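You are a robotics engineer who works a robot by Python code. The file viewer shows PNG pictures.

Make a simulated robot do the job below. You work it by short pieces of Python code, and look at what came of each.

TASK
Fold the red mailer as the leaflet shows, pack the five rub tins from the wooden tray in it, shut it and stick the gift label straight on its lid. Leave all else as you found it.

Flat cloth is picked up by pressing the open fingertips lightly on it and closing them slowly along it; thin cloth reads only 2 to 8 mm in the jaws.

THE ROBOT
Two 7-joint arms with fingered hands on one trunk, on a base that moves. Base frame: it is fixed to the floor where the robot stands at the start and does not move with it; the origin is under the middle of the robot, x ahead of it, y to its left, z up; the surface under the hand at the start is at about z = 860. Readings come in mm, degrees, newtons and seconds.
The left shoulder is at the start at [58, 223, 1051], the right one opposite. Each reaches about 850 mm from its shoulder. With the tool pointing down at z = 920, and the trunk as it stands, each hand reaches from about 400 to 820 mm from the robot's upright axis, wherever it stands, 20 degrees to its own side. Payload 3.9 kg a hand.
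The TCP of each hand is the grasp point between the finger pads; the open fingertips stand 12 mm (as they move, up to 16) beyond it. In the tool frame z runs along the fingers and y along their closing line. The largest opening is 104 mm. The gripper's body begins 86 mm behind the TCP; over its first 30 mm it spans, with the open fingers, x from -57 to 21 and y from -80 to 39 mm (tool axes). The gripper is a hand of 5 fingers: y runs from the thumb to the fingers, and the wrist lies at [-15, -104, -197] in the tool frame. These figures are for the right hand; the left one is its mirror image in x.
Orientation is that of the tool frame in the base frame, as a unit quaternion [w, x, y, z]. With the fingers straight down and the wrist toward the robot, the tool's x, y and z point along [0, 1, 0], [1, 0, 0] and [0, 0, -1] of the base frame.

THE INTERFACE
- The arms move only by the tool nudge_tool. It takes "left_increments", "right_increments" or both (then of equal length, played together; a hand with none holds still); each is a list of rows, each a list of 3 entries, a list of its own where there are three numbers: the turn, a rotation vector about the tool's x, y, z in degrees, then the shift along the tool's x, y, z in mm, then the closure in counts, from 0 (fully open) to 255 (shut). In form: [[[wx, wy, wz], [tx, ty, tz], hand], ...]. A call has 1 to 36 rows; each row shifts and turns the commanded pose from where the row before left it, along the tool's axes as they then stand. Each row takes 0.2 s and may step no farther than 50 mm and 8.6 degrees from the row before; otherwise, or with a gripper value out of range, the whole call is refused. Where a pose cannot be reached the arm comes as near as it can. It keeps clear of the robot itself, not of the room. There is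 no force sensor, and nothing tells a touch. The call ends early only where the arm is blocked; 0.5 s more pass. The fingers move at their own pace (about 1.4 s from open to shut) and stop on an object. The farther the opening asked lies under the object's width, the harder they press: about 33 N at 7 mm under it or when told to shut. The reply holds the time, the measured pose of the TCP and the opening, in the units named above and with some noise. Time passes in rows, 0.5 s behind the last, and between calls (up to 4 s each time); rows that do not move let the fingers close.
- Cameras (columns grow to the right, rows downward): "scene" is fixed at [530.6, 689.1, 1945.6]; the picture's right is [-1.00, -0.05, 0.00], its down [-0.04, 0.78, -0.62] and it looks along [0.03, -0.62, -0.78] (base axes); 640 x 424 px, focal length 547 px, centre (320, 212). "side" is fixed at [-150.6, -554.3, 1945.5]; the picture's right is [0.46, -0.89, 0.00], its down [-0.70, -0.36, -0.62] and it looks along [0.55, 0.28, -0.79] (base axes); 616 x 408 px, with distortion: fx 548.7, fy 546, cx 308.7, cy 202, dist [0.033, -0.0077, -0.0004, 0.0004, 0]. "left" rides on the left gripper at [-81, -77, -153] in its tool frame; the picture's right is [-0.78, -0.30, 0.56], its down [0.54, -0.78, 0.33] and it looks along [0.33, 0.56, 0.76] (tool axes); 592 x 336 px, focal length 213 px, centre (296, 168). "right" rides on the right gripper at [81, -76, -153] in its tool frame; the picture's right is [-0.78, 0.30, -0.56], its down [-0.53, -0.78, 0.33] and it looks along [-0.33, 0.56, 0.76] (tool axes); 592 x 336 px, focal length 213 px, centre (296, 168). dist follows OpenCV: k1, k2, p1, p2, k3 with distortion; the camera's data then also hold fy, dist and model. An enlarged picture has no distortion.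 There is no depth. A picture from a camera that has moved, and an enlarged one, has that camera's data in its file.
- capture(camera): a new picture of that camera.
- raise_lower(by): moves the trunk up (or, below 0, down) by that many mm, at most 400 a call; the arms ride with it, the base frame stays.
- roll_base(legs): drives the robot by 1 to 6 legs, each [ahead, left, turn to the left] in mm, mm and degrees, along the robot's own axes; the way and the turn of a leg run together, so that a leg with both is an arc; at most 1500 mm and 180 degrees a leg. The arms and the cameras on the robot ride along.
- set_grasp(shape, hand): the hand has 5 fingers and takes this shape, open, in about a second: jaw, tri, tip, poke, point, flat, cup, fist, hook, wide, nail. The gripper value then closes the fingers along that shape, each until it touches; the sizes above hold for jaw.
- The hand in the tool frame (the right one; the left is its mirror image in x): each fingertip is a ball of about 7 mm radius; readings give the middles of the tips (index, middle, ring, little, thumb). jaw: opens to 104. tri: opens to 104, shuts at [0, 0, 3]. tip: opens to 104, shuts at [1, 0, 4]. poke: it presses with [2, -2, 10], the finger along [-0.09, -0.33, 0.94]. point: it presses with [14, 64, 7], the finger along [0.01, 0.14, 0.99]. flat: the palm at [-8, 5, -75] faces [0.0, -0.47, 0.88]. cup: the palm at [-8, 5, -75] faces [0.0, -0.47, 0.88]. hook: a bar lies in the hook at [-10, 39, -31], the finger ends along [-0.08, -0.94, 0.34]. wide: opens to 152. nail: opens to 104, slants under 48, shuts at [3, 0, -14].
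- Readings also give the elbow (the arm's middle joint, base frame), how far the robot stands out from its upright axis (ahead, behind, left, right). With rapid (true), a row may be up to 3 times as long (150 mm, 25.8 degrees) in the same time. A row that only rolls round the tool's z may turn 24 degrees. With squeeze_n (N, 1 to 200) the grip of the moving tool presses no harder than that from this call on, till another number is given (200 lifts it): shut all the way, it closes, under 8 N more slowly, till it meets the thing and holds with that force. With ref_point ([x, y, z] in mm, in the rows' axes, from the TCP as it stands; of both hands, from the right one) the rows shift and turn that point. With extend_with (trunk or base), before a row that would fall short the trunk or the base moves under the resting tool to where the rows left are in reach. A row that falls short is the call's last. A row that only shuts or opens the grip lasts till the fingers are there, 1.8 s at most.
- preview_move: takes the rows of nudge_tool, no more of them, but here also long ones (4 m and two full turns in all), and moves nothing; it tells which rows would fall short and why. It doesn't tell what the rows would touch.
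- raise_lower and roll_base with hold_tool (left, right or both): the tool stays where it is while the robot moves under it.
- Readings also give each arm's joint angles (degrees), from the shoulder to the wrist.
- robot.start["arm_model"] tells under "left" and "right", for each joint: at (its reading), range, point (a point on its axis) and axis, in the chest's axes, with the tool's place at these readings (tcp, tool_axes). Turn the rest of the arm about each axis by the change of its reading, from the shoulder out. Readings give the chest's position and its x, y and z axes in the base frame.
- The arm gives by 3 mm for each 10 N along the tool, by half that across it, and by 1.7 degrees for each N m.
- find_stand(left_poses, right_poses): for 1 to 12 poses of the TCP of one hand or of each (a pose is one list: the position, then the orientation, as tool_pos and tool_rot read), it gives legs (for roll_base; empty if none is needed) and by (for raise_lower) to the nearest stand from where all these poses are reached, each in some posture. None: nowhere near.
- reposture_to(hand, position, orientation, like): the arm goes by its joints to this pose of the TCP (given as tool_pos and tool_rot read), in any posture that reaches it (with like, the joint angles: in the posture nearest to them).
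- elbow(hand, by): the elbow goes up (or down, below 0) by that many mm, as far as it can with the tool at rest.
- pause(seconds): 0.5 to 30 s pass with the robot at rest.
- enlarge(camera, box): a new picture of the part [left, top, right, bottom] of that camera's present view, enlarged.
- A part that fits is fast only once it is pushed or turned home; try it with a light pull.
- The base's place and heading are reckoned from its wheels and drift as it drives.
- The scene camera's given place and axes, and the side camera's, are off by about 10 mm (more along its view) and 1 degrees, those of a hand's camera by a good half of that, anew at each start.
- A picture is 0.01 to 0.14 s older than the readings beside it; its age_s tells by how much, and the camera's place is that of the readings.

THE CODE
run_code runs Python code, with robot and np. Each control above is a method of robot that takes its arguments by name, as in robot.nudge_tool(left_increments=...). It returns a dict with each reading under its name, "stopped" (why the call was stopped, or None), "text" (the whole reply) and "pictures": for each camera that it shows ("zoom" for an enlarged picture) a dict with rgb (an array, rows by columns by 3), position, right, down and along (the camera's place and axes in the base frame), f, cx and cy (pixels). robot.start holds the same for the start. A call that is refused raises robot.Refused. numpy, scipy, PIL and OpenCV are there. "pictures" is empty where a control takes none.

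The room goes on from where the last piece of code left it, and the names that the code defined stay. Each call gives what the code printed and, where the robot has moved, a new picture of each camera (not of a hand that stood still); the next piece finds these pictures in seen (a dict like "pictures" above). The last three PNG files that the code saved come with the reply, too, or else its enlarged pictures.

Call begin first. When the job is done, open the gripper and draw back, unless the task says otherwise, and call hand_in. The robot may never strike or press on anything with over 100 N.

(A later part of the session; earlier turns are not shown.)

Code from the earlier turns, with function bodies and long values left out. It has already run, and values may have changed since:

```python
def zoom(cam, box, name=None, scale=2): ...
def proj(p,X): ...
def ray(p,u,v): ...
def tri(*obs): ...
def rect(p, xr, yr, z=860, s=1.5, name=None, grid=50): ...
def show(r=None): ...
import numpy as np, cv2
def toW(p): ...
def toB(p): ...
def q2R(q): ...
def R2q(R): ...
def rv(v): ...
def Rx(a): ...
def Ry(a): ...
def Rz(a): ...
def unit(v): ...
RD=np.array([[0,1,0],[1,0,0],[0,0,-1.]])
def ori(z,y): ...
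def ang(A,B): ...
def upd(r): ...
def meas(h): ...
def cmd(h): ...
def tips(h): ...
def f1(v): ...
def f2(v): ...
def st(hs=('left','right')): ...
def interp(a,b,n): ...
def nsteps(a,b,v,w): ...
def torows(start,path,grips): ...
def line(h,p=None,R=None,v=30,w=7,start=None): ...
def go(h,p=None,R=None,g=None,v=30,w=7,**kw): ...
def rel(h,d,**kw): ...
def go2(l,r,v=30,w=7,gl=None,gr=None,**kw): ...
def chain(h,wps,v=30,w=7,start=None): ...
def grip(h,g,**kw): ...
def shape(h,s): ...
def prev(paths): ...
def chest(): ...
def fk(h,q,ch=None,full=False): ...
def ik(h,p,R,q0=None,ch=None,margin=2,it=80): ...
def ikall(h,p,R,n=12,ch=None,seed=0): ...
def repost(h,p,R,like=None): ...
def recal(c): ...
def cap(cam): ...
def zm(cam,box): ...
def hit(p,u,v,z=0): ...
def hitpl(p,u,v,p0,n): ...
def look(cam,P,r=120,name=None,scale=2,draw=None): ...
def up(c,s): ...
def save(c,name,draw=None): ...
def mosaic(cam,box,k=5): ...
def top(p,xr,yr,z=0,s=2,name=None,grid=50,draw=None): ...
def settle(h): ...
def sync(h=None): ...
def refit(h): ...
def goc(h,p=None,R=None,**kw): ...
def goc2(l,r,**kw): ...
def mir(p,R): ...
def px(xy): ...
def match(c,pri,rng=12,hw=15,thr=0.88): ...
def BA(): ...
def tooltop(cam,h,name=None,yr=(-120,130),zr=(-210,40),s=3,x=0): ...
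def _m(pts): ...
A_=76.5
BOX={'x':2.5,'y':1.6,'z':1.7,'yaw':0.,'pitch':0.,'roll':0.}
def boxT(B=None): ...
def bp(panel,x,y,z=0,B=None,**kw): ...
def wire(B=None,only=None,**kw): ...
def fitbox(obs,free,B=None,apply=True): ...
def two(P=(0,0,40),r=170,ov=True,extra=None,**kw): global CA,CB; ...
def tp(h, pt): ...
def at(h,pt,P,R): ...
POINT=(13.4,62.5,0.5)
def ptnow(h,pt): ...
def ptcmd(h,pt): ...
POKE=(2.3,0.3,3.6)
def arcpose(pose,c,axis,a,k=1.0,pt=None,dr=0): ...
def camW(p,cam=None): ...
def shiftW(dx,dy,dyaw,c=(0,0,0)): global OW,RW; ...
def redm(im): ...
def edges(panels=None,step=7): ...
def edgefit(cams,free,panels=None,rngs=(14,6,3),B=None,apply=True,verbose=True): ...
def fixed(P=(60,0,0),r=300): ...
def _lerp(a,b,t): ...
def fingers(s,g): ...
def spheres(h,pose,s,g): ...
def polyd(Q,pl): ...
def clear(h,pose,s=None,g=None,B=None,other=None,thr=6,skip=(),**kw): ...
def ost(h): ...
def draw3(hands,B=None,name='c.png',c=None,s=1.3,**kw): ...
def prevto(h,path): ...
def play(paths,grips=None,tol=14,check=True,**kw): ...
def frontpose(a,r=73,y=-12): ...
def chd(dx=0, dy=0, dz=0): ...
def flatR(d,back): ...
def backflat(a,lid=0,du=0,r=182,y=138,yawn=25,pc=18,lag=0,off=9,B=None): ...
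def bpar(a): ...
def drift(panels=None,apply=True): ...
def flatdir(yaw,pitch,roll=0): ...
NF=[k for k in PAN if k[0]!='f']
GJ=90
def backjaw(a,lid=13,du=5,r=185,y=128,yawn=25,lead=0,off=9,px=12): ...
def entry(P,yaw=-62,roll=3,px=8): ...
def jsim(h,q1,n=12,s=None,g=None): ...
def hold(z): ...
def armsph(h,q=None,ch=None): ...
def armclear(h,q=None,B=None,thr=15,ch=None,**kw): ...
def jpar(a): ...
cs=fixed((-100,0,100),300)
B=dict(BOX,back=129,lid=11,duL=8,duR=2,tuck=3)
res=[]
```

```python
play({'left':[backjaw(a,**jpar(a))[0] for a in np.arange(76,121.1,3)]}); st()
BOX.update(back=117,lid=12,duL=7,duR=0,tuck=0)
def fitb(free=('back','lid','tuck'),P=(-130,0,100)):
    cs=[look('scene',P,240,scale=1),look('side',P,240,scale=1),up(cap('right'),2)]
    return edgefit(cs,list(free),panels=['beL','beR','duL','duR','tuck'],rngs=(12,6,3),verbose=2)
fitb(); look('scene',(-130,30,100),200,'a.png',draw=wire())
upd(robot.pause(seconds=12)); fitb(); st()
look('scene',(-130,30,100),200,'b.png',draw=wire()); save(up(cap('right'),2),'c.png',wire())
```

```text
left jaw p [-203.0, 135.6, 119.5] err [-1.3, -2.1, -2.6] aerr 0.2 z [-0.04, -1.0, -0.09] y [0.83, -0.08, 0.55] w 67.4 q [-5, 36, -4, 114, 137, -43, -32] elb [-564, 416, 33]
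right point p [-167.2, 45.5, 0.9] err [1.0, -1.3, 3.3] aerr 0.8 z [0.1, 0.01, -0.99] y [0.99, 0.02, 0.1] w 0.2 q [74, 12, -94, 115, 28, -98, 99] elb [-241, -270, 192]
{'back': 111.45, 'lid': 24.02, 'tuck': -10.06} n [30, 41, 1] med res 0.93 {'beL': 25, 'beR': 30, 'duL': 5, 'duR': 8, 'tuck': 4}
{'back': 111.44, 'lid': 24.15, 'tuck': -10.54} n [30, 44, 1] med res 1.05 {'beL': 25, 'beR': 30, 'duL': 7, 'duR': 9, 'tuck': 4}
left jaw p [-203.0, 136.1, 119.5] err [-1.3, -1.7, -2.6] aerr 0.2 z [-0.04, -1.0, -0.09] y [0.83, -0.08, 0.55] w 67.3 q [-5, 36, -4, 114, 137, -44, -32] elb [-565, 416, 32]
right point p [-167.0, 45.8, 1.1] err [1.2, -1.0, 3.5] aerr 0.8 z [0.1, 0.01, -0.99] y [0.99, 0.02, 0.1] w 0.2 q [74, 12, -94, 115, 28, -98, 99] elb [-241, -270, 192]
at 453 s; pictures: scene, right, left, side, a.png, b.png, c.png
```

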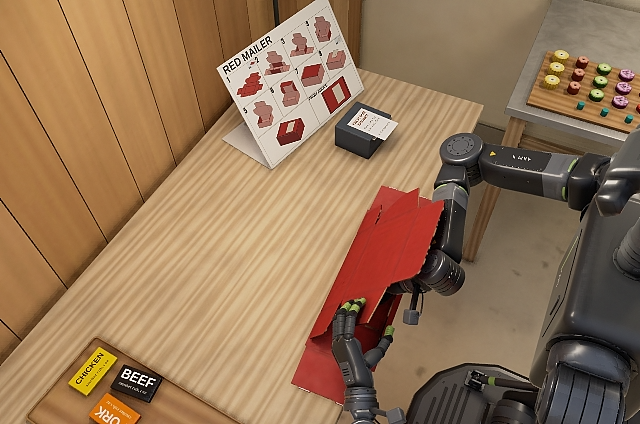

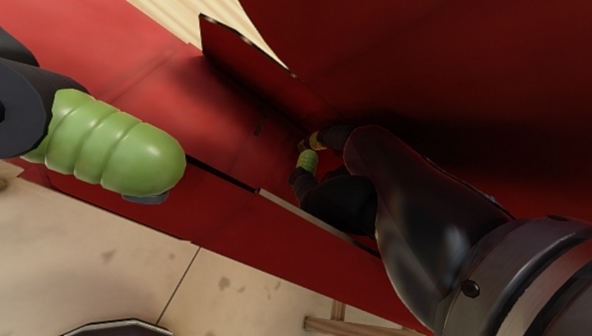

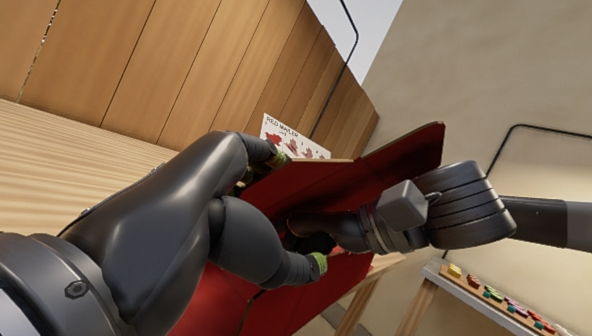

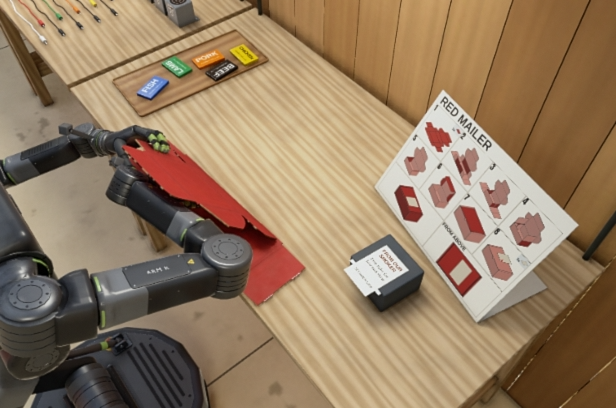

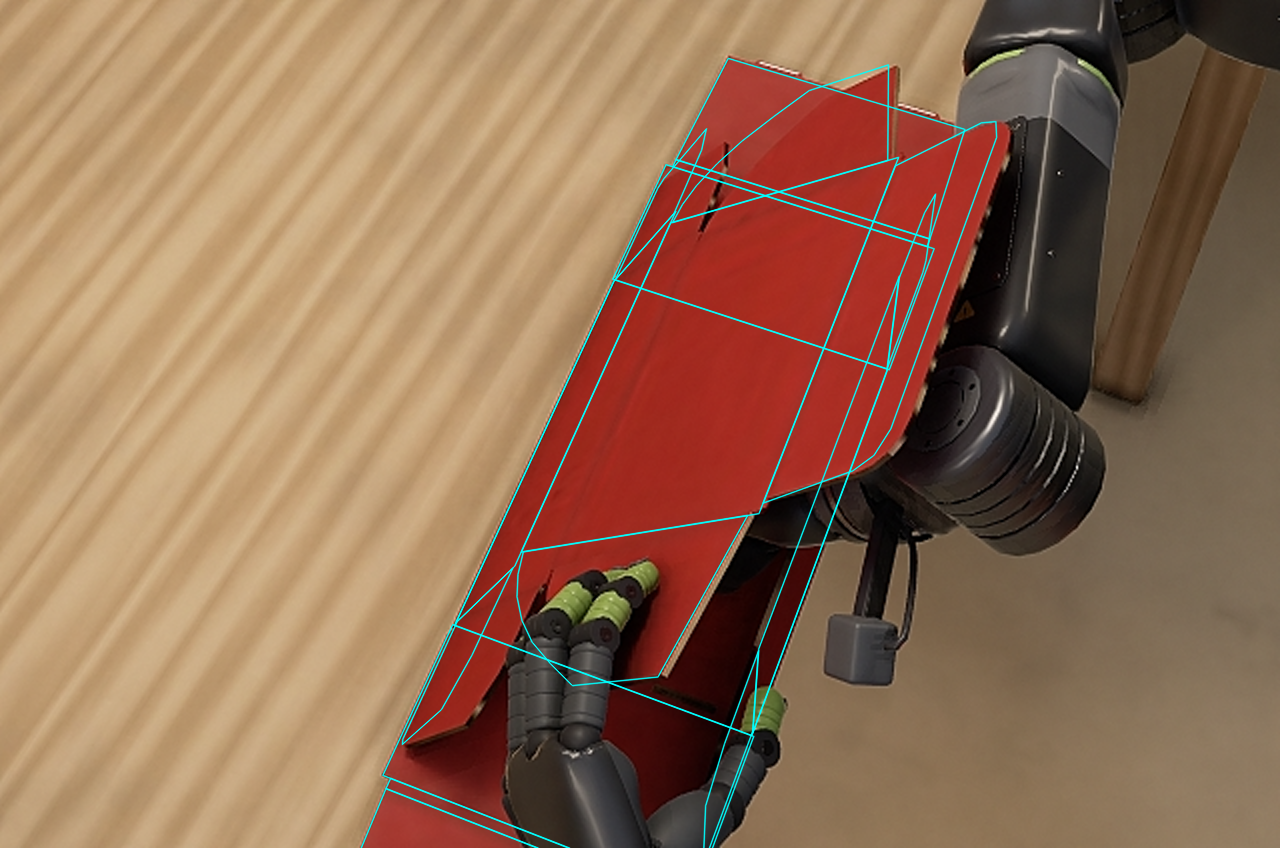

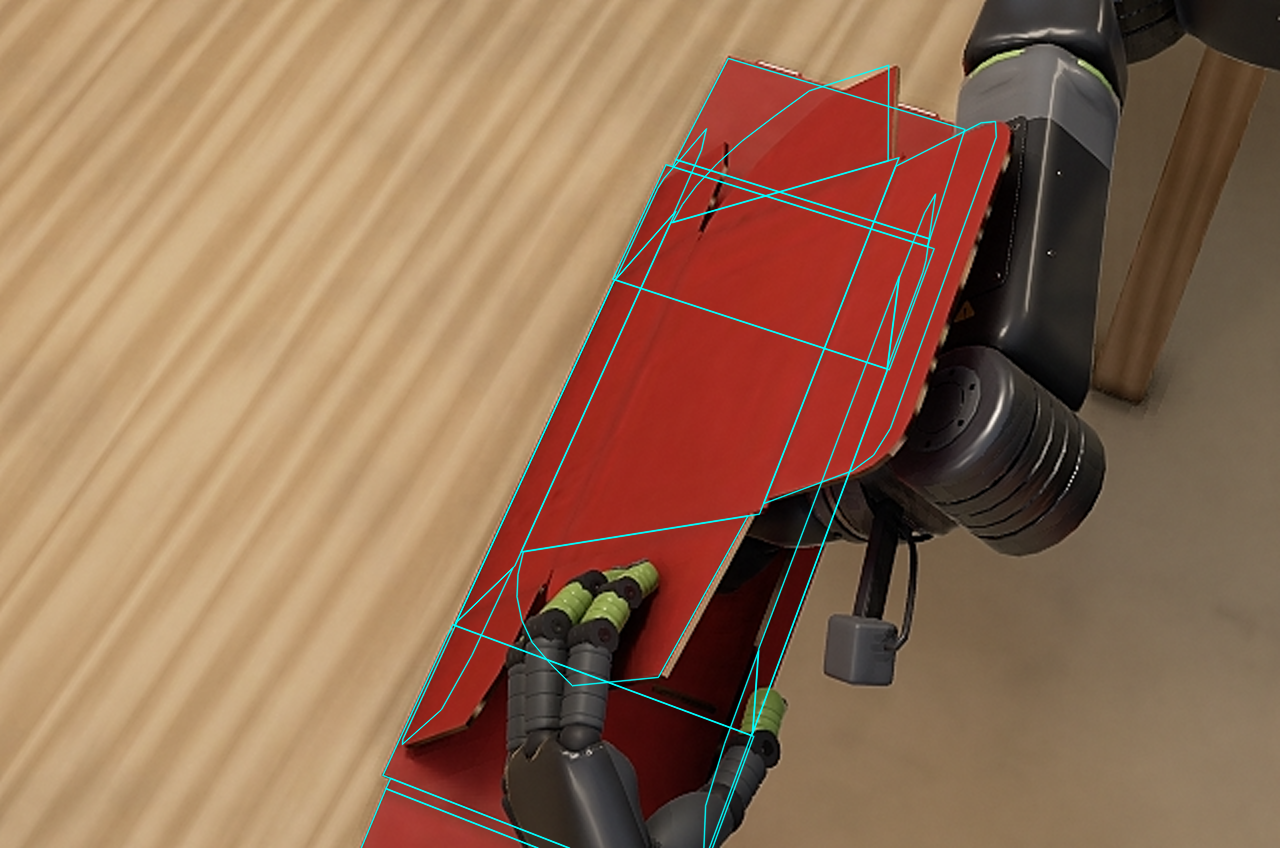

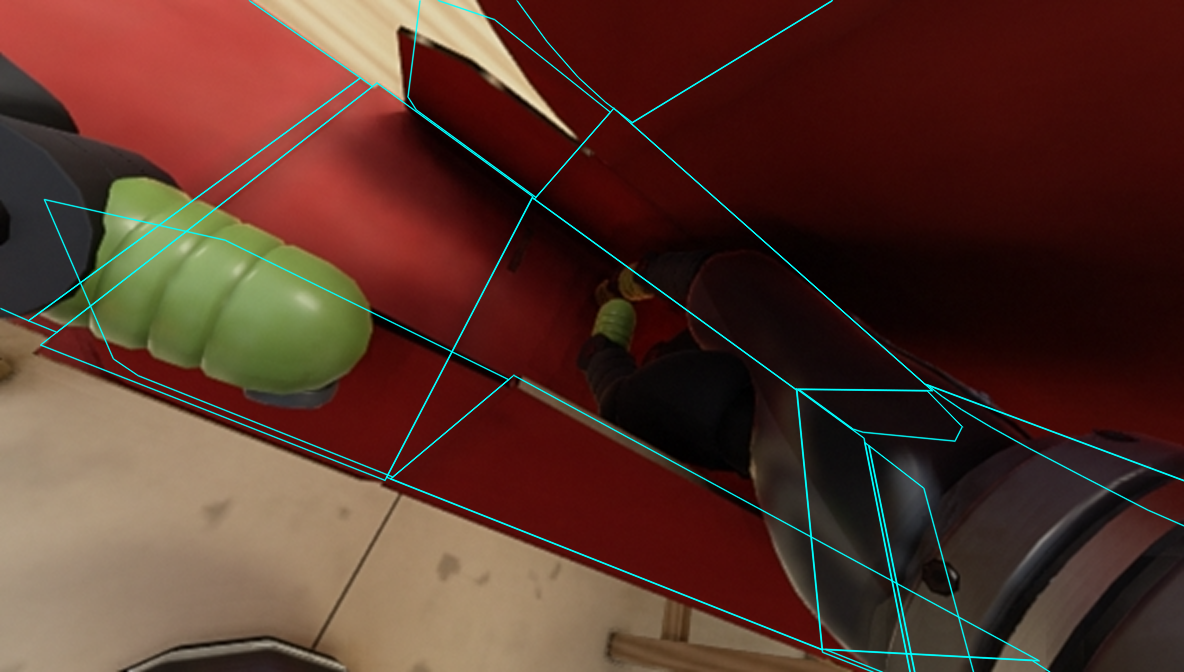

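```python
cA=look('scene',(-130,30,100),200)
fitbox([(cA,'back',(160.5,104),(550,572)),(cA,'back',(160.5,-104),(700,235)),(cA,'lid',(310,103),(760,512)),(cA,'lid',(310,-103),(905,158))],['back','lid'],apply=False)
play({'left':[backjaw(a,**jpar(a))[0] for a in np.arange(117,68,-3)]}); st()
BOX.update(back=84,lid=1,duL=1,duR=0,tuck=-1)
cs=fixed((-100,0,100),300)
edgefit(cs,['back','lid'],panels=['beL','beR','duL','duR','tuck'],rngs=(20,12,6,3),verbose=2)
two((-80,30,100),240)
```

```text
{'back': 122.7, 'lid': 6.5} res [0.2, 2.5, 2.4, 1.7]
left jaw p [-64.6, 146.4, 167.9] err [-0.8, -0.5, -2.2] aerr 0.3 z [-0.06, -0.99, 0.08] y [0.98, -0.08, -0.17] w 66.8 q [35, 54, -37, 101, 136, -28, 26] elb [-431, 484, 136]
right point p [-166.8, 45.7, 1.0] err [1.4, -1.1, 3.4] aerr 0.9 z [0.1, 0.0, -0.99] y [0.99, 0.02, 0.1] w 0.2 q [74, 12, -94, 115, 28, -98, 99] elb [-241, -273, 195]
{'back': 95.31, 'lid': -18.77} n [15, 38] med res 0.72 {'beL': 18, 'beR': 21, 'duL': 6, 'duR': 8, 'tuck': 0}
at 457 s; pictures: scene, left, side, a.png, b.png
```

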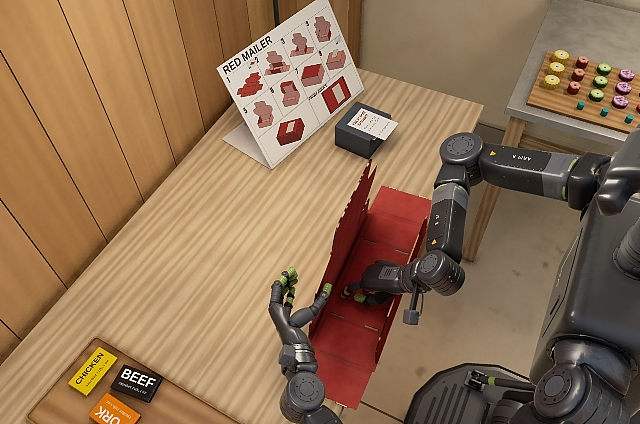

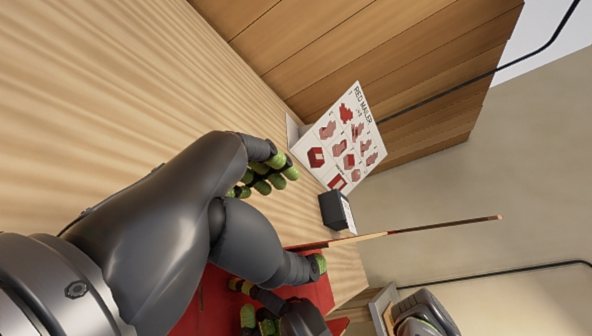

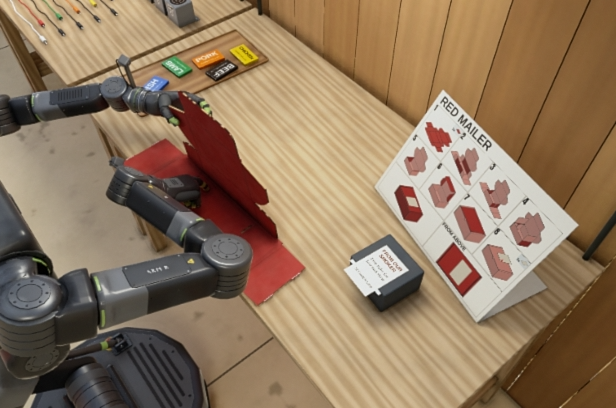

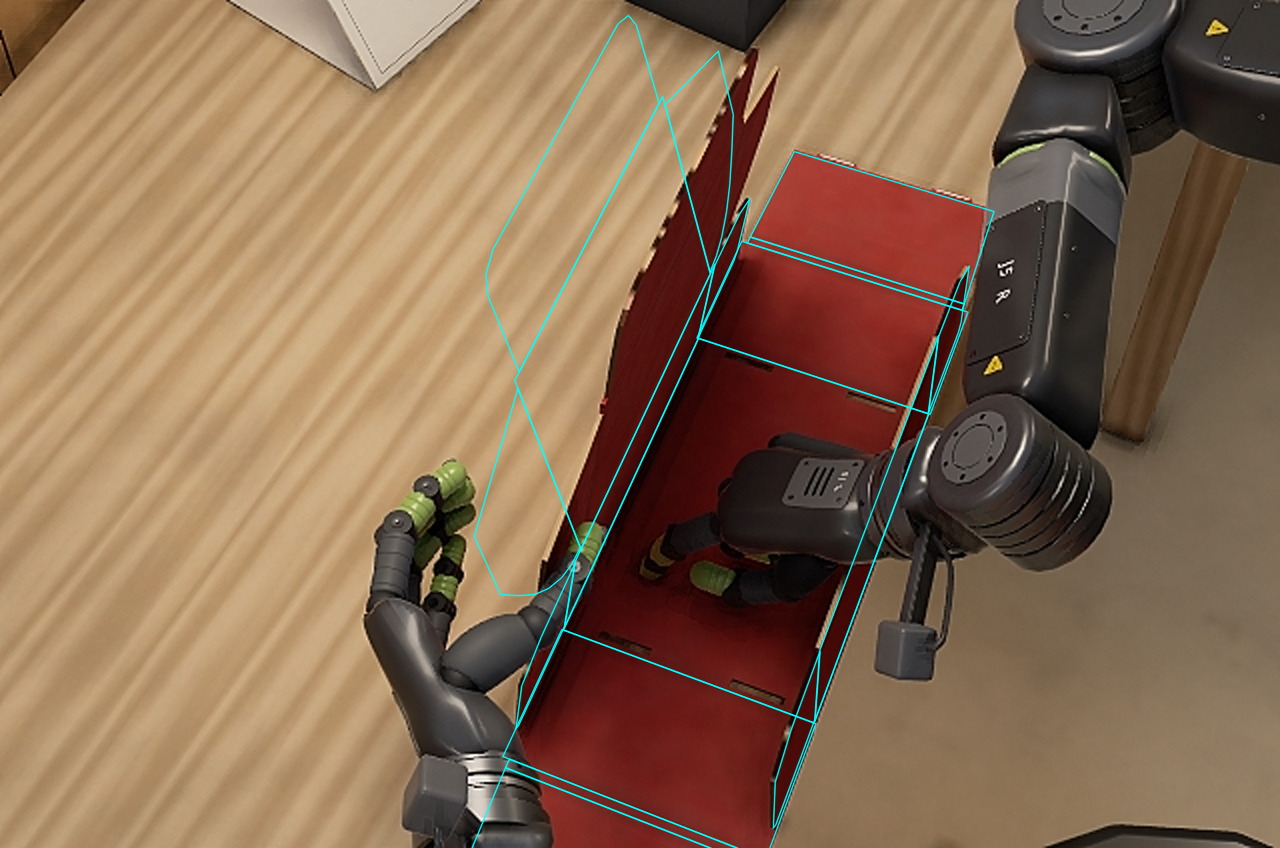

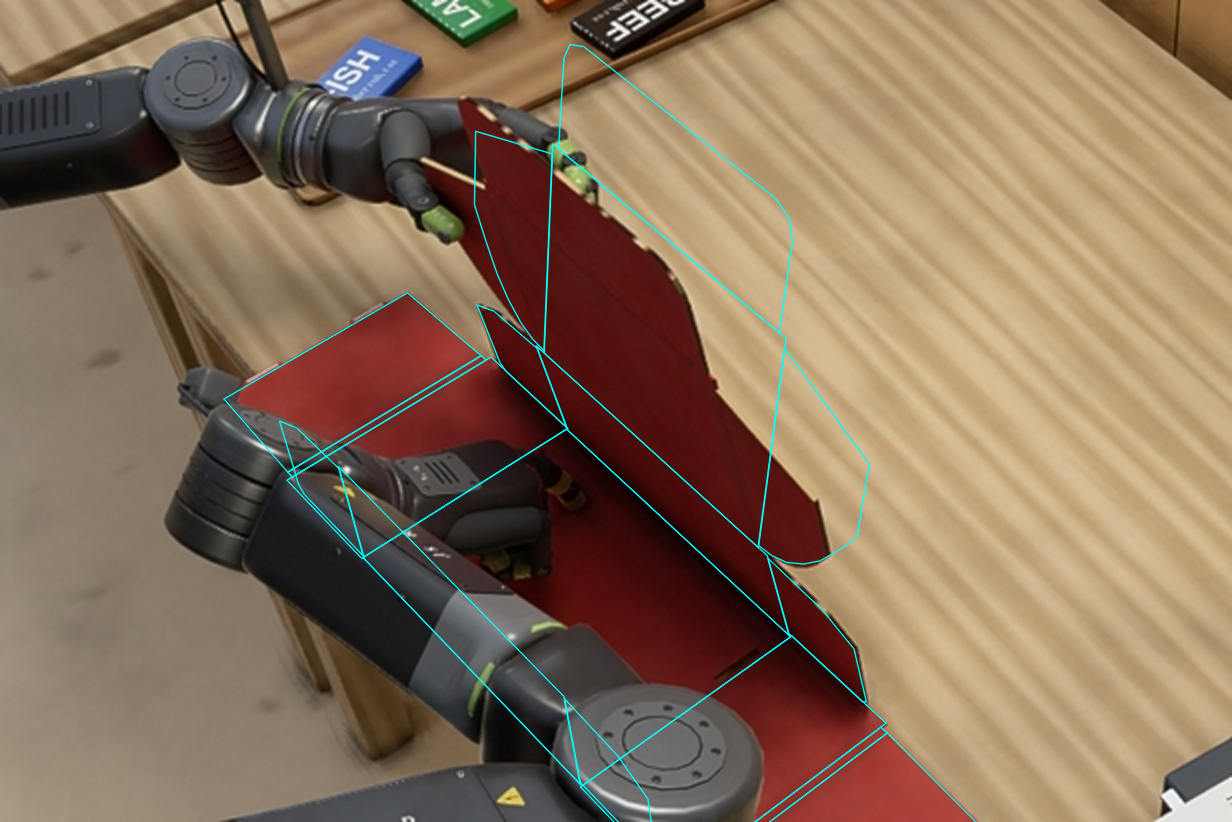

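```python
play({'left':[backjaw(a,**jpar(a))[0] for a in [74,79,84]]})
rel('left',[-10,80,10],v=15); refit('left')
rel('right',[0,0,20],v=6); rel('right',[-25,0,90],v=15); refit('right')
goc2((cmd('left')[0]+[-40,90,50],cmd('left')[1]),(np.array([-290,-200,190]),Rz(40)@RD)); st()
BOX.update(back=97,lid=1,duL=0,duR=0,tuck=0,front=94)
cs=fixed((-120,0,100),300)
edgefit(cs,['x','y','yaw'],panels=['inL','inR','outL','outR'])
edgefit(cs,['back','lid','tuck'],panels=['beL','beR','duL','duR','tuck'],rngs=(12,6,3),verbose=2)
two((-130,0,100),240)
```

```text
Traceback (most recent call last):
  File "code57", line 5, in <module>
    goc2((cmd('left')[0]+[-40,90,50],cmd('left')[1]),(np.array([-290,-200,190]),Rz(40)@RD)); st()
    ~~~~^^^^^^^^^^^^^^^^^^^^^^^^^^^^^^^^^^^^^^^^^^^^^^^^^^^^^^^^^^^^^^^^^^^^^^^^^^^^^^^^^^^
RuntimeError: PREVIEW: right hand would fall short: row 5, 6, 7, 8, 9, 10 (row 5: joint 4 at its end (1 is at the shoulder); short by 11.0 mm and 1.0 degrees; the last pose is in reach with the trunk moved by -100.0 mm; with extend_with the robot looks for a place from which the rows are in reach)
left
at 463 s; pictures: scene, right, left, side
```

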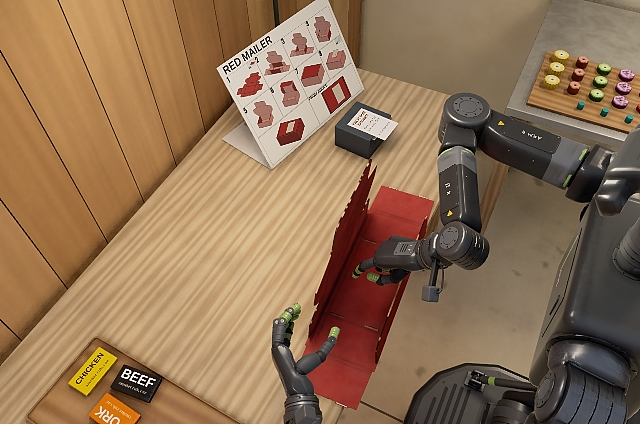

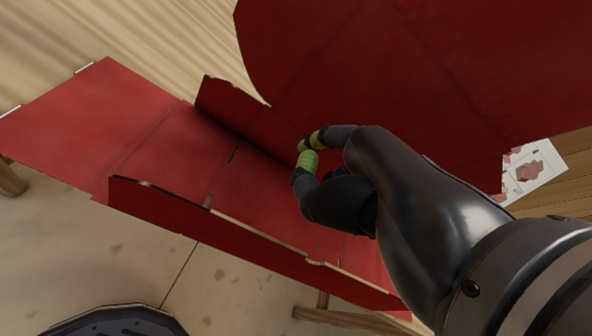

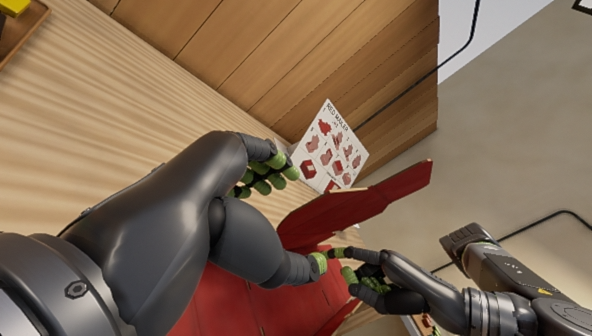

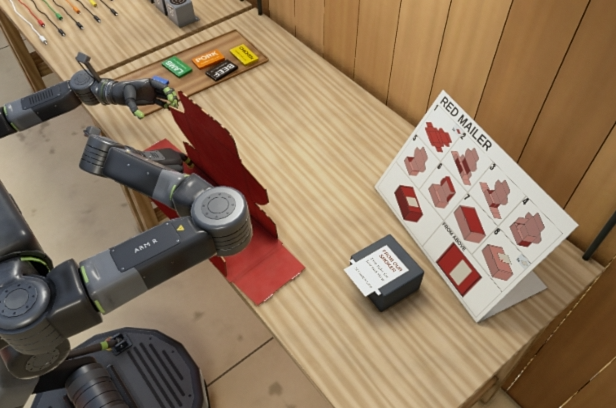

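```python
rel('right',[0,0,30])
r=upd(robot.roll_base(legs=[[-110,0,0]])); sync(); print(r['robot x, y, heading'])
goc2((np.array([-200,300,200]),cmd('left')[1]),(np.array([-280,-230,190]),Rz(30)@RD)); st()
BOX.update(back=97,lid=1,duL=0,duR=0,tuck=0,front=94)
cs=fixed((-120,0,100),300)
edgefit(cs,['x','y','yaw'],panels=['inL','inR','outL','outR'])
edgefit(cs,['back','lid','tuck'],panels=['beL','beR','duL','duR','tuck'],rngs=(12,6,3),verbose=2)
two((-130,0,100),240); save(up(cap('right'),2),'c.png',wire())
```

```text
[-33.5, 263.8, -24.2]
left jaw p [-199.8, 299.3, 201.5] err [0.1, -0.4, 0.9] aerr 0.1 z [-0.08, -1.0, 0.02] y [0.99, -0.07, 0.07] w 66.8 q [19, 55, -3, 89, 141, -57, 10] elb [-583, 490, 120]
right point p [-279.4, -228.3, 190.6] err [0.2, 1.1, 0.3] aerr 0.1 z [0.0, 0.0, -1.0] y [0.86, 0.5, 0.0] w 96.0 q [102, 73, -80, 127, 87, -69, 27] elb [-542, -530, 317]
{'x': -143.14, 'y': 1.82, 'yaw': 3.89} n [68, 90] med res 0.42 
{'back': 94.85, 'lid': 0.96, 'tuck': -1.47} n [91, 116] med res 0.74 {'beL': 21, 'beR': 23, 'duL': 42, 'duR': 45, 'tuck': 76}
at 469 s; pictures: scene, right, left, side, a.png, b.png, c.png
```

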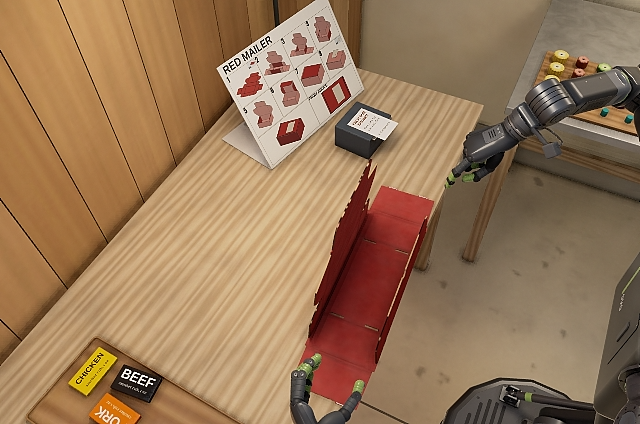

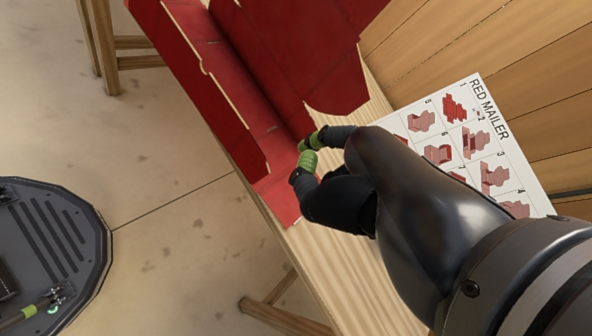

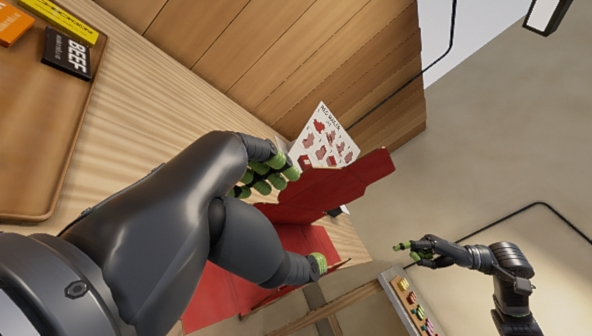

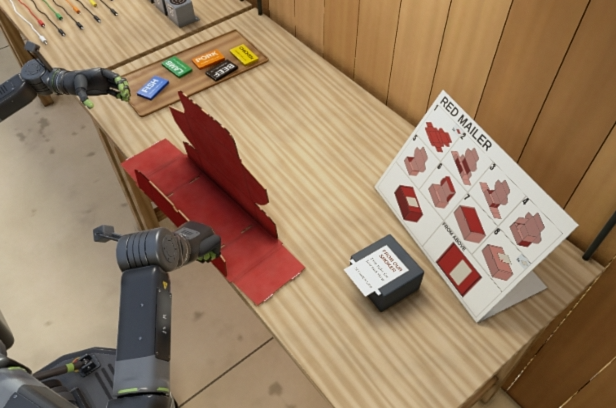

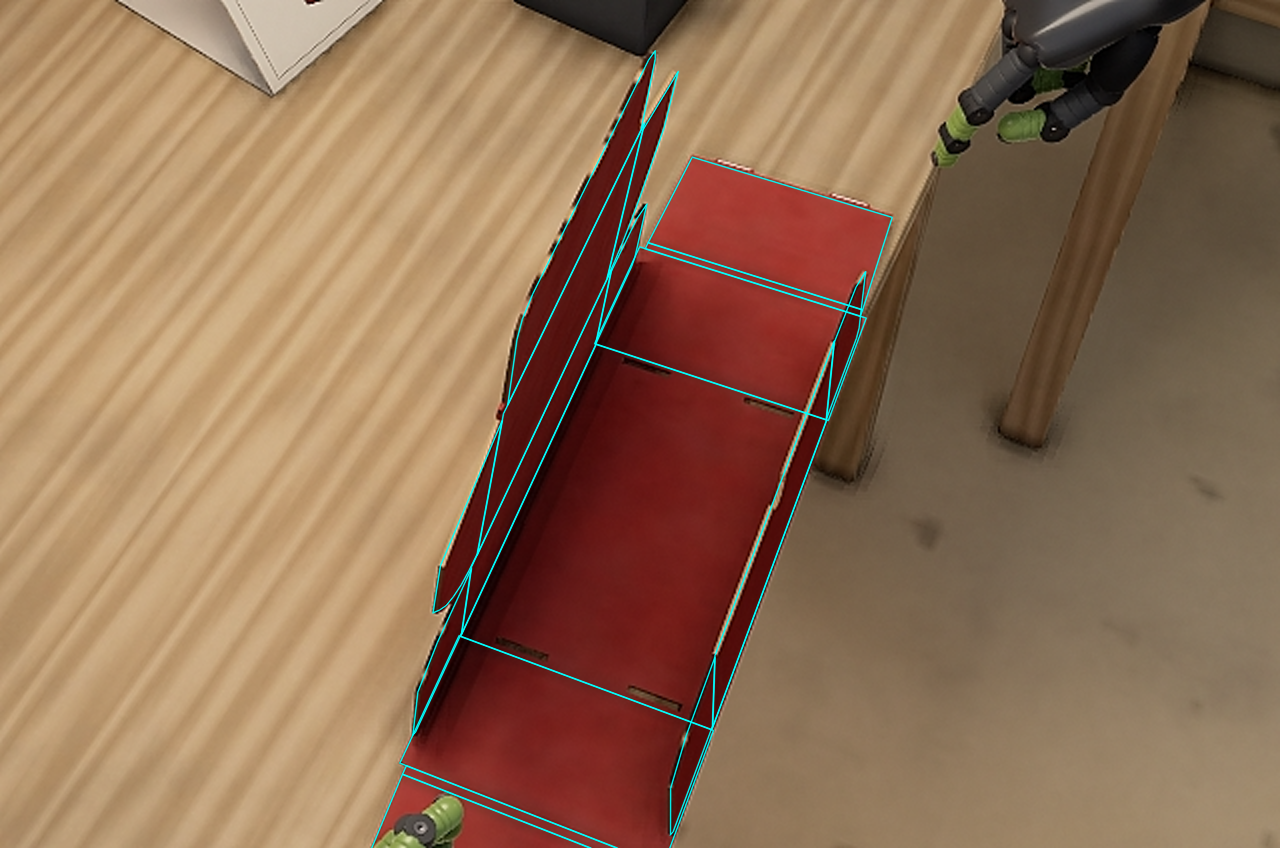

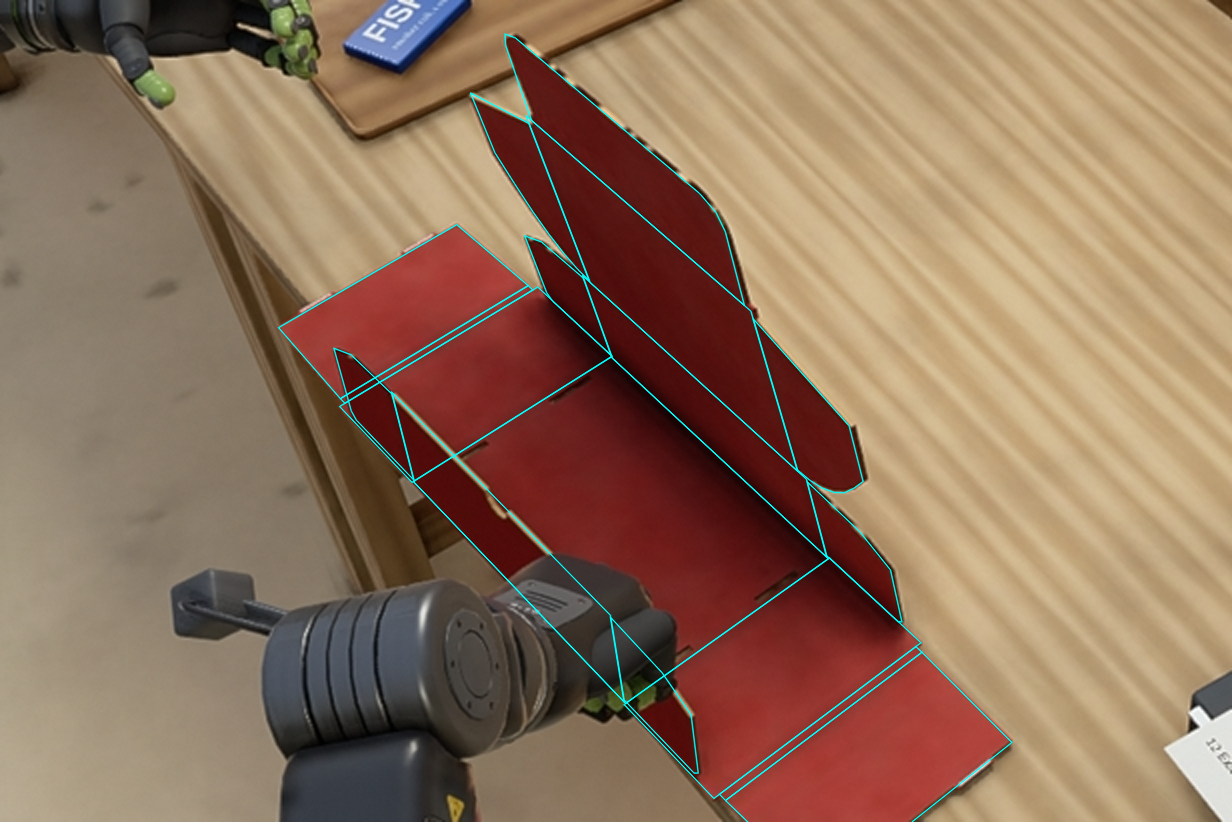

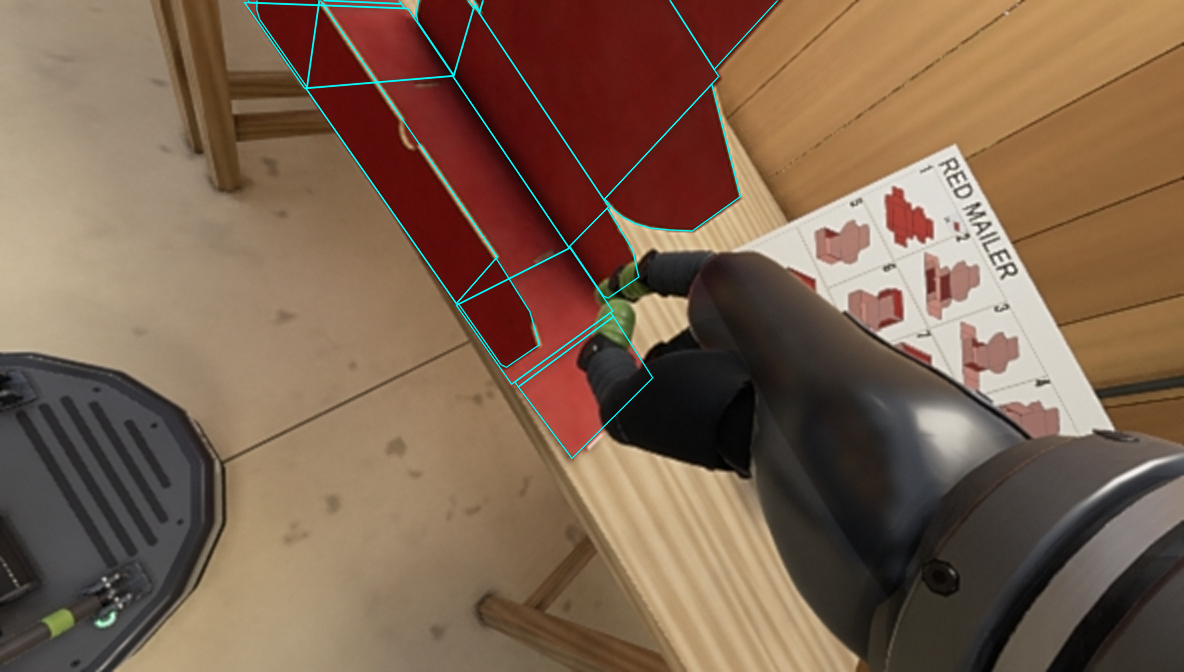

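```python
Y=BOX['yaw']
goc('left',(-190,330,200),Rz(-60)@RD); r=upd(robot.elbow(hand='left',by=120)); st('left')
shape('left','tip')
HL=(bp('base',-17,98,10.2),Rz(-88+Y)@RD)
print(clear('left',HL,thr=20,skip=('base','table','outL')))
def pushback(a,r=71,y=-25): return at('right',POINT,bp('back',A_+r,y,7.5,back=a),Rz(15+Y)@Ry(-25)@RD)
def pullfront(a,r=72,y=-35): return at('right',POINT,bp('front',-A_-r,y,7.5,front=a),Rz(10+Y)@Ry(5)@RD)
for a in[102,95,75,61]: print(a,clear('right',pushback(a),back=min(a,95),other=(HL,'tip',0),thr=8),clear('right',pullfront(a),front=min(a,94),other=(HL,'tip',0),thr=8))
goc('left',HL[0]+[-10,40,130],HL[1]); goc('left',HL[0]+[0,0,110],HL[1]); goc('left',HL[0]+[0,0,10],HL[1],v=15); go('left',[HL[0][0],HL[0][1],7],v=4); st('left')
```

```text
left jaw p [-191.0, 329.6, 200.7] err [-0.8, -0.3, 0.4] aerr 0.1 z [0.0, -0.0, -1.0] y [0.5, -0.87, 0.0] w 66.8 q [109, 66, -96, 87, 120, -71, -41] elb [-515, 514, 344]
{'duL:wr': 12.0}
102 {} {'front:i2': 1.7, 'front:i3': 3.3}
95 {'back:i3': 0.3, 'lid:i3': 7.4} {'front:i2': -6.0, 'front:i3': -5.2}
75 {'back:i3': 0.3, 'lid:i3': 7.4} {'front:i2': -2.3, 'front:i3': -1.5}
61 {'back:i3': 0.3, 'lid:i3': 7.4} {'front:i2': 1.0, 'front:i3': 0.3}
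left tip p [-167.1, 98.5, 10.9] err [-0.3, 0.1, 3.9] aerr 0.3 z [0.0, -0.0, -1.0] y [0.1, -0.99, 0.0] w 96.8 q [87, 36, -98, 82, 115, -51, -51] elb [-383, 402, 268]
at 490 s; pictures: scene, left, side
```

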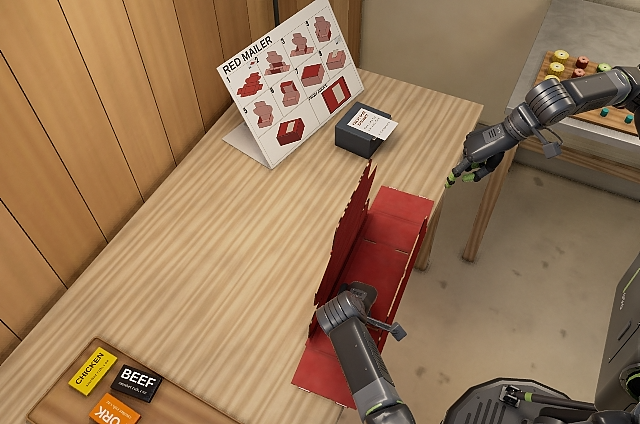

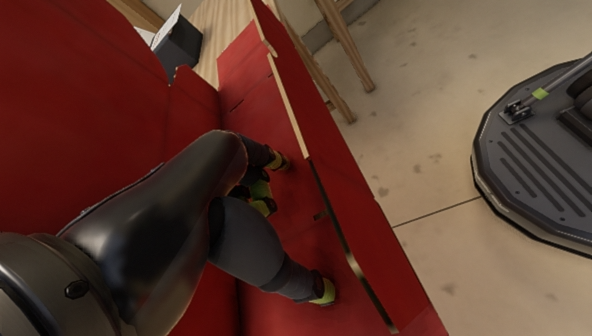

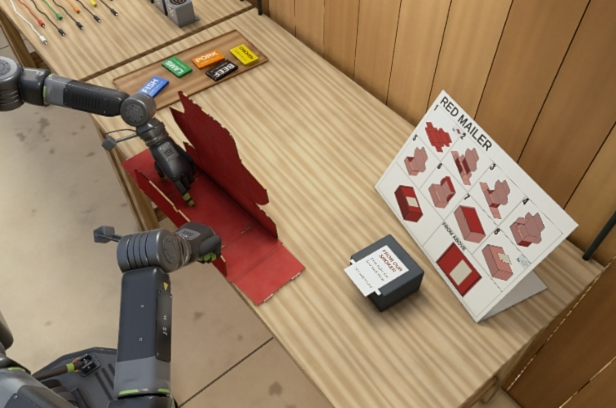

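```python
def safe(h,path,thr=3,skip=(),**kw):
    w={}
    for ps in path:
        for k,v in clear(h,ps,other=ost('left' if h=='right' else 'right'),thr=thr,skip=skip,**kw).items():
            if k.startswith('other') and v>10: continue
            w[k]=min(v,w.get(k,99))
    return w
def mv(h,wps,v=25,w=7,skip=(),force=False,fit=True,**kw):
    path=chain(h,wps,v=v,w=w); bad=safe(h,chain(h,wps,v=8,w=4),skip=skip,**kw)
    if bad:
        print('near',bad)
        if min(bad.values())<0 and not force: raise RuntimeError('collision predicted')
    play({h:path})
    if fit: refit(h); go(h,*wps[-1]); refit(h)
p0=pushback(108)
mv('right',[(p0[0]+[-60,0,70],p0[1]),p0])
play({'right':[pushback(a) for a in np.arange(100,60.9,-3)]}); upd(robot.pause(seconds=8)); st()
BOX.update(back=61,lid=-1)
cs=fixed((-60,0,100),300); edgefit(cs,['back','lid'],panels=['beL','beR','duL','duR','tuck'],rngs=(12,6,3),verbose=2)
play({'right':[pushback(a) for a in np.arange(65,106,4)]})
BOX.update(back=89,lid=1)
cs=fixed((-100,0,100),300); edgefit(cs,['x','y','yaw'],panels=['inL','inR','outL','outR']); edgefit(cs,['back','lid'],panels=['beL','beR','duL','duR','tuck'],rngs=(12,6,3),verbose=2)
two((-130,0,100),240)
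```

```text
left tip p [-165.4, 99.3, 10.7] err [1.3, 0.8, 3.7] aerr 0.5 z [0.0, 0.01, -1.0] y [0.11, -0.99, -0.0] w 93.7 q [88, 36, -99, 82, 116, -51, -50] elb [-385, 401, 272]
right point p [-85.1, -45.8, 38.4] err [1.7, 1.3, -3.1] aerr 0.3 z [0.4, 0.14, -0.91] y [0.86, 0.3, 0.42] w 96.0 q [76, 34, -90, 100, 16, -50, 74] elb [-384, -383, 216]
{'back': 57.67, 'lid': 0.17} n [121, 123] med res 0.82 {'beL': 26, 'beR': 28, 'duL': 55, 'duR': 53, 'tuck': 82}
{'x': -142.7, 'y': 1.07, 'yaw': 3.95} n [60, 68] med res 0.45 
{'back': 83.91, 'lid': 7.56} n [4, 3] med res 1.90 {'beL': 0, 'beR': 0, 'duL': 1, 'duR': 1, 'tuck': 5}
at 519 s; pictures: scene, right, side, a.png, b.png
```

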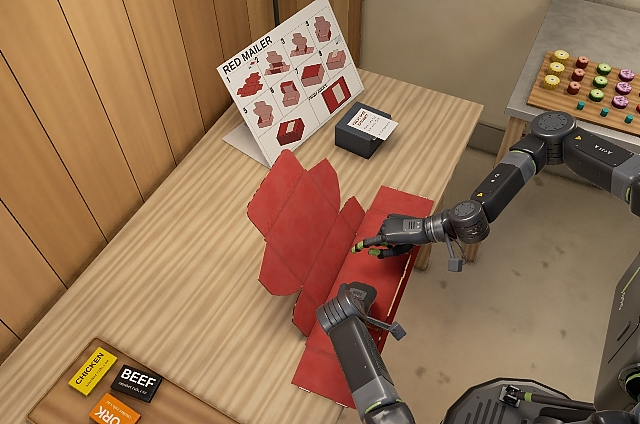

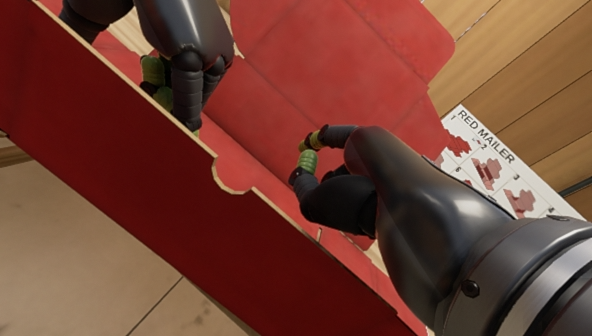

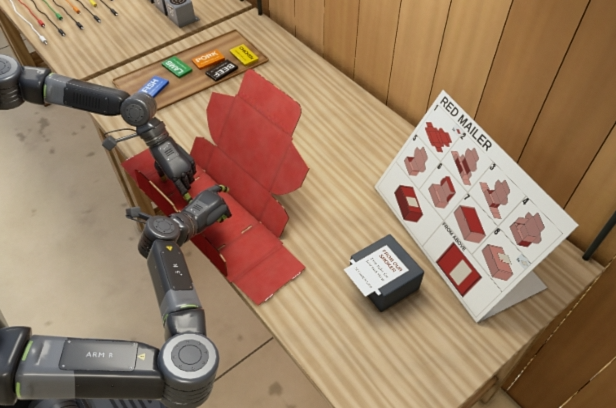

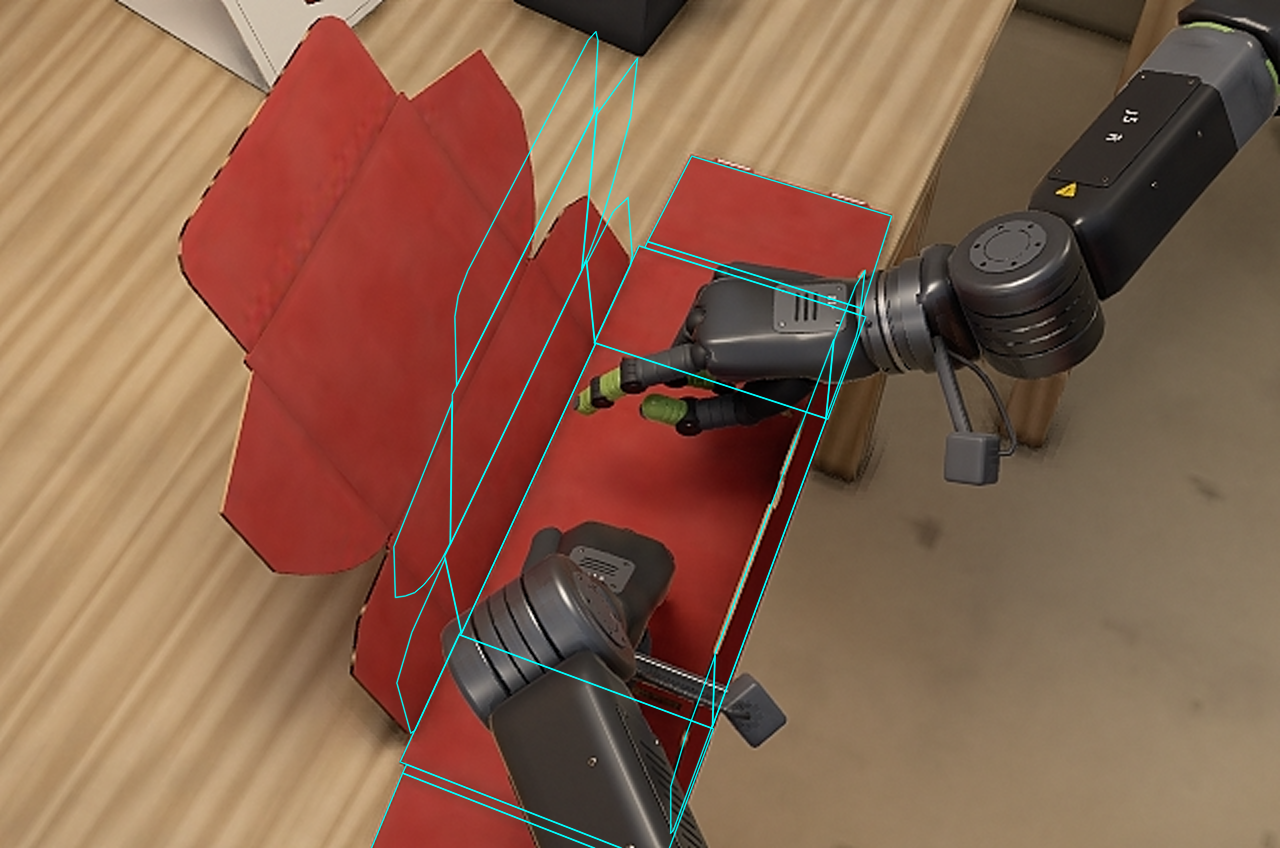

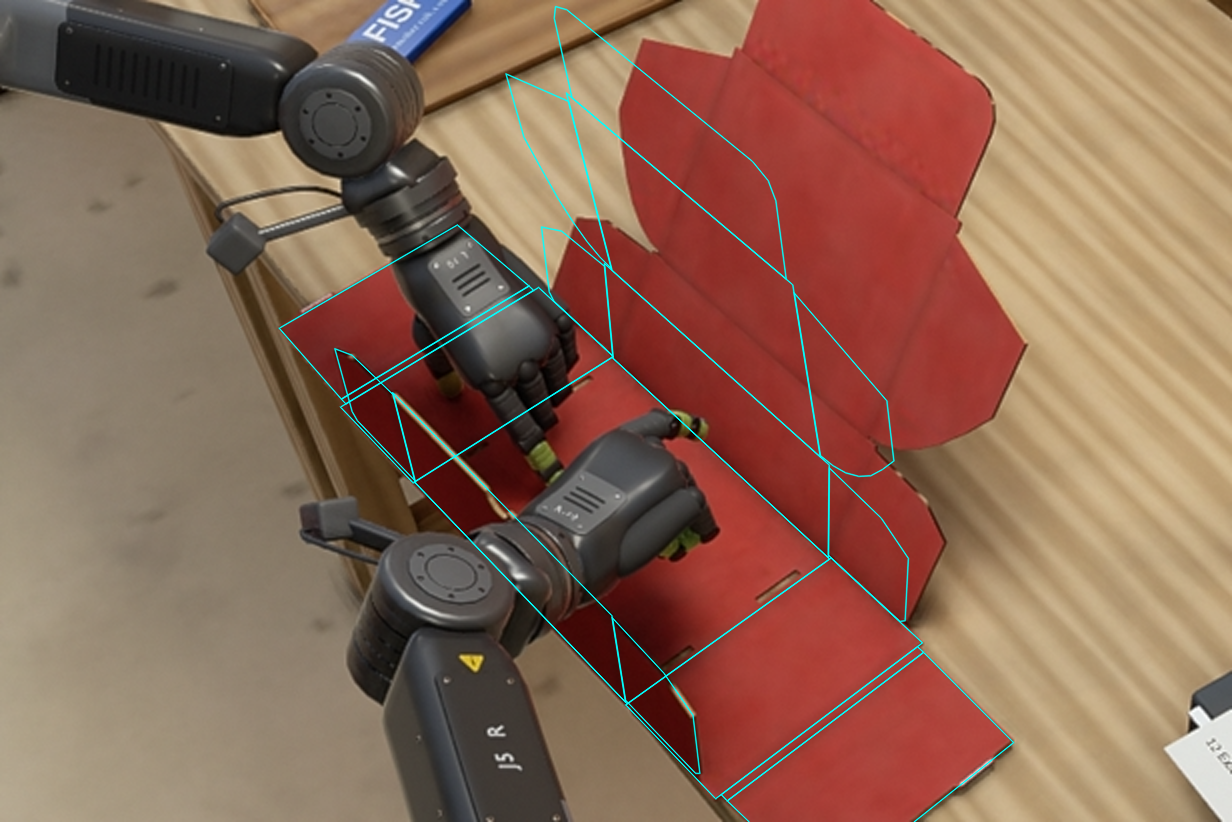

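```python
BOX.update(back=59,lid=0)
cs=fixed((-60,0,100),300); edgefit(cs,['back','lid'],panels=['beL','beR','duL','duR','tuck'],rngs=(12,6,3),verbose=2)
def boxmir(ps):
    R,t=boxT()['base']; p=R.T@(ps[0]-t); Q=R.T@ps[1]; p,Q=mir(p,Q); return t+R@p,R@Q
def bj(h,a,**kw):
    I=lambda v:np.interp(a,[50,78,95,125],v)
    d=dict(lid=I([2,2,4,7]),du=I([2,2,4,7]),yawn=I([12,3,0,0]),lead=I([0,0,0,-6]),px=8,r=176,y=130); d.update(kw)
    ps=backjaw(a,**d)[0]; return ps if h=='left' else boxmir(ps)
mv('right',[(cmd('right')[0]+[-30,-30,80],cmd('right')[1]),(np.array([-200,-250,190.]),Rz(40)@Ry(-20)@RD)])
shape('right','jaw'); grip('right',GJ)
pa=bj('right',51,y=205); pb=bj('right',51)
print(clear('right',pb,thr=8))
mv('right',[pa]); st('right')
mv('right',[pb],v=12,fit=False)
print(clear('left',cmd('left'),back=93,lid=4,duL=1,skip=('base','table','outL'),thr=15))
play({'right':[bj('right',a) for a in np.arange(54,91,3)]}); 
BOX.update(back=90,lid=3); cs=fixed((-100,0,100),300); edgefit(cs,['back','lid'],panels=['beL','beR','duL','duR','tuck'],rngs=(12,6,3),verbose=2)
play({'right':[bj('right',a) for a in np.arange(88,75,-2)]}); st()
two((-100,0,100),240)
```

```text
{'back': 58.28, 'lid': -0.23} n [121, 125] med res 0.72 {'beL': 26, 'beR': 30, 'duL': 54, 'duR': 54, 'tuck': 82}
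{}
Traceback (most recent call last):
  File "code61", line 14, in <module>
    mv('right',[pa]); st('right')
    ~~^^^^^^^^^^^^^^
  File "code60", line 14, in mv
    play({h:path})
    ~~~~^^^^^^^^^^
RuntimeError: PREVIEW: right hand would fall short: row 17, 18 (row 17: the arm is stretched; short by 7.0 mm and 3.0 degrees; the last pose is in reach with the trunk moved by -150.0 mm; with extend_with the robot looks for a place from which the rows are in reach)
right
at 533 s; pictures: scene, right, side, 832_zoom.png, 834_zoom.png
```

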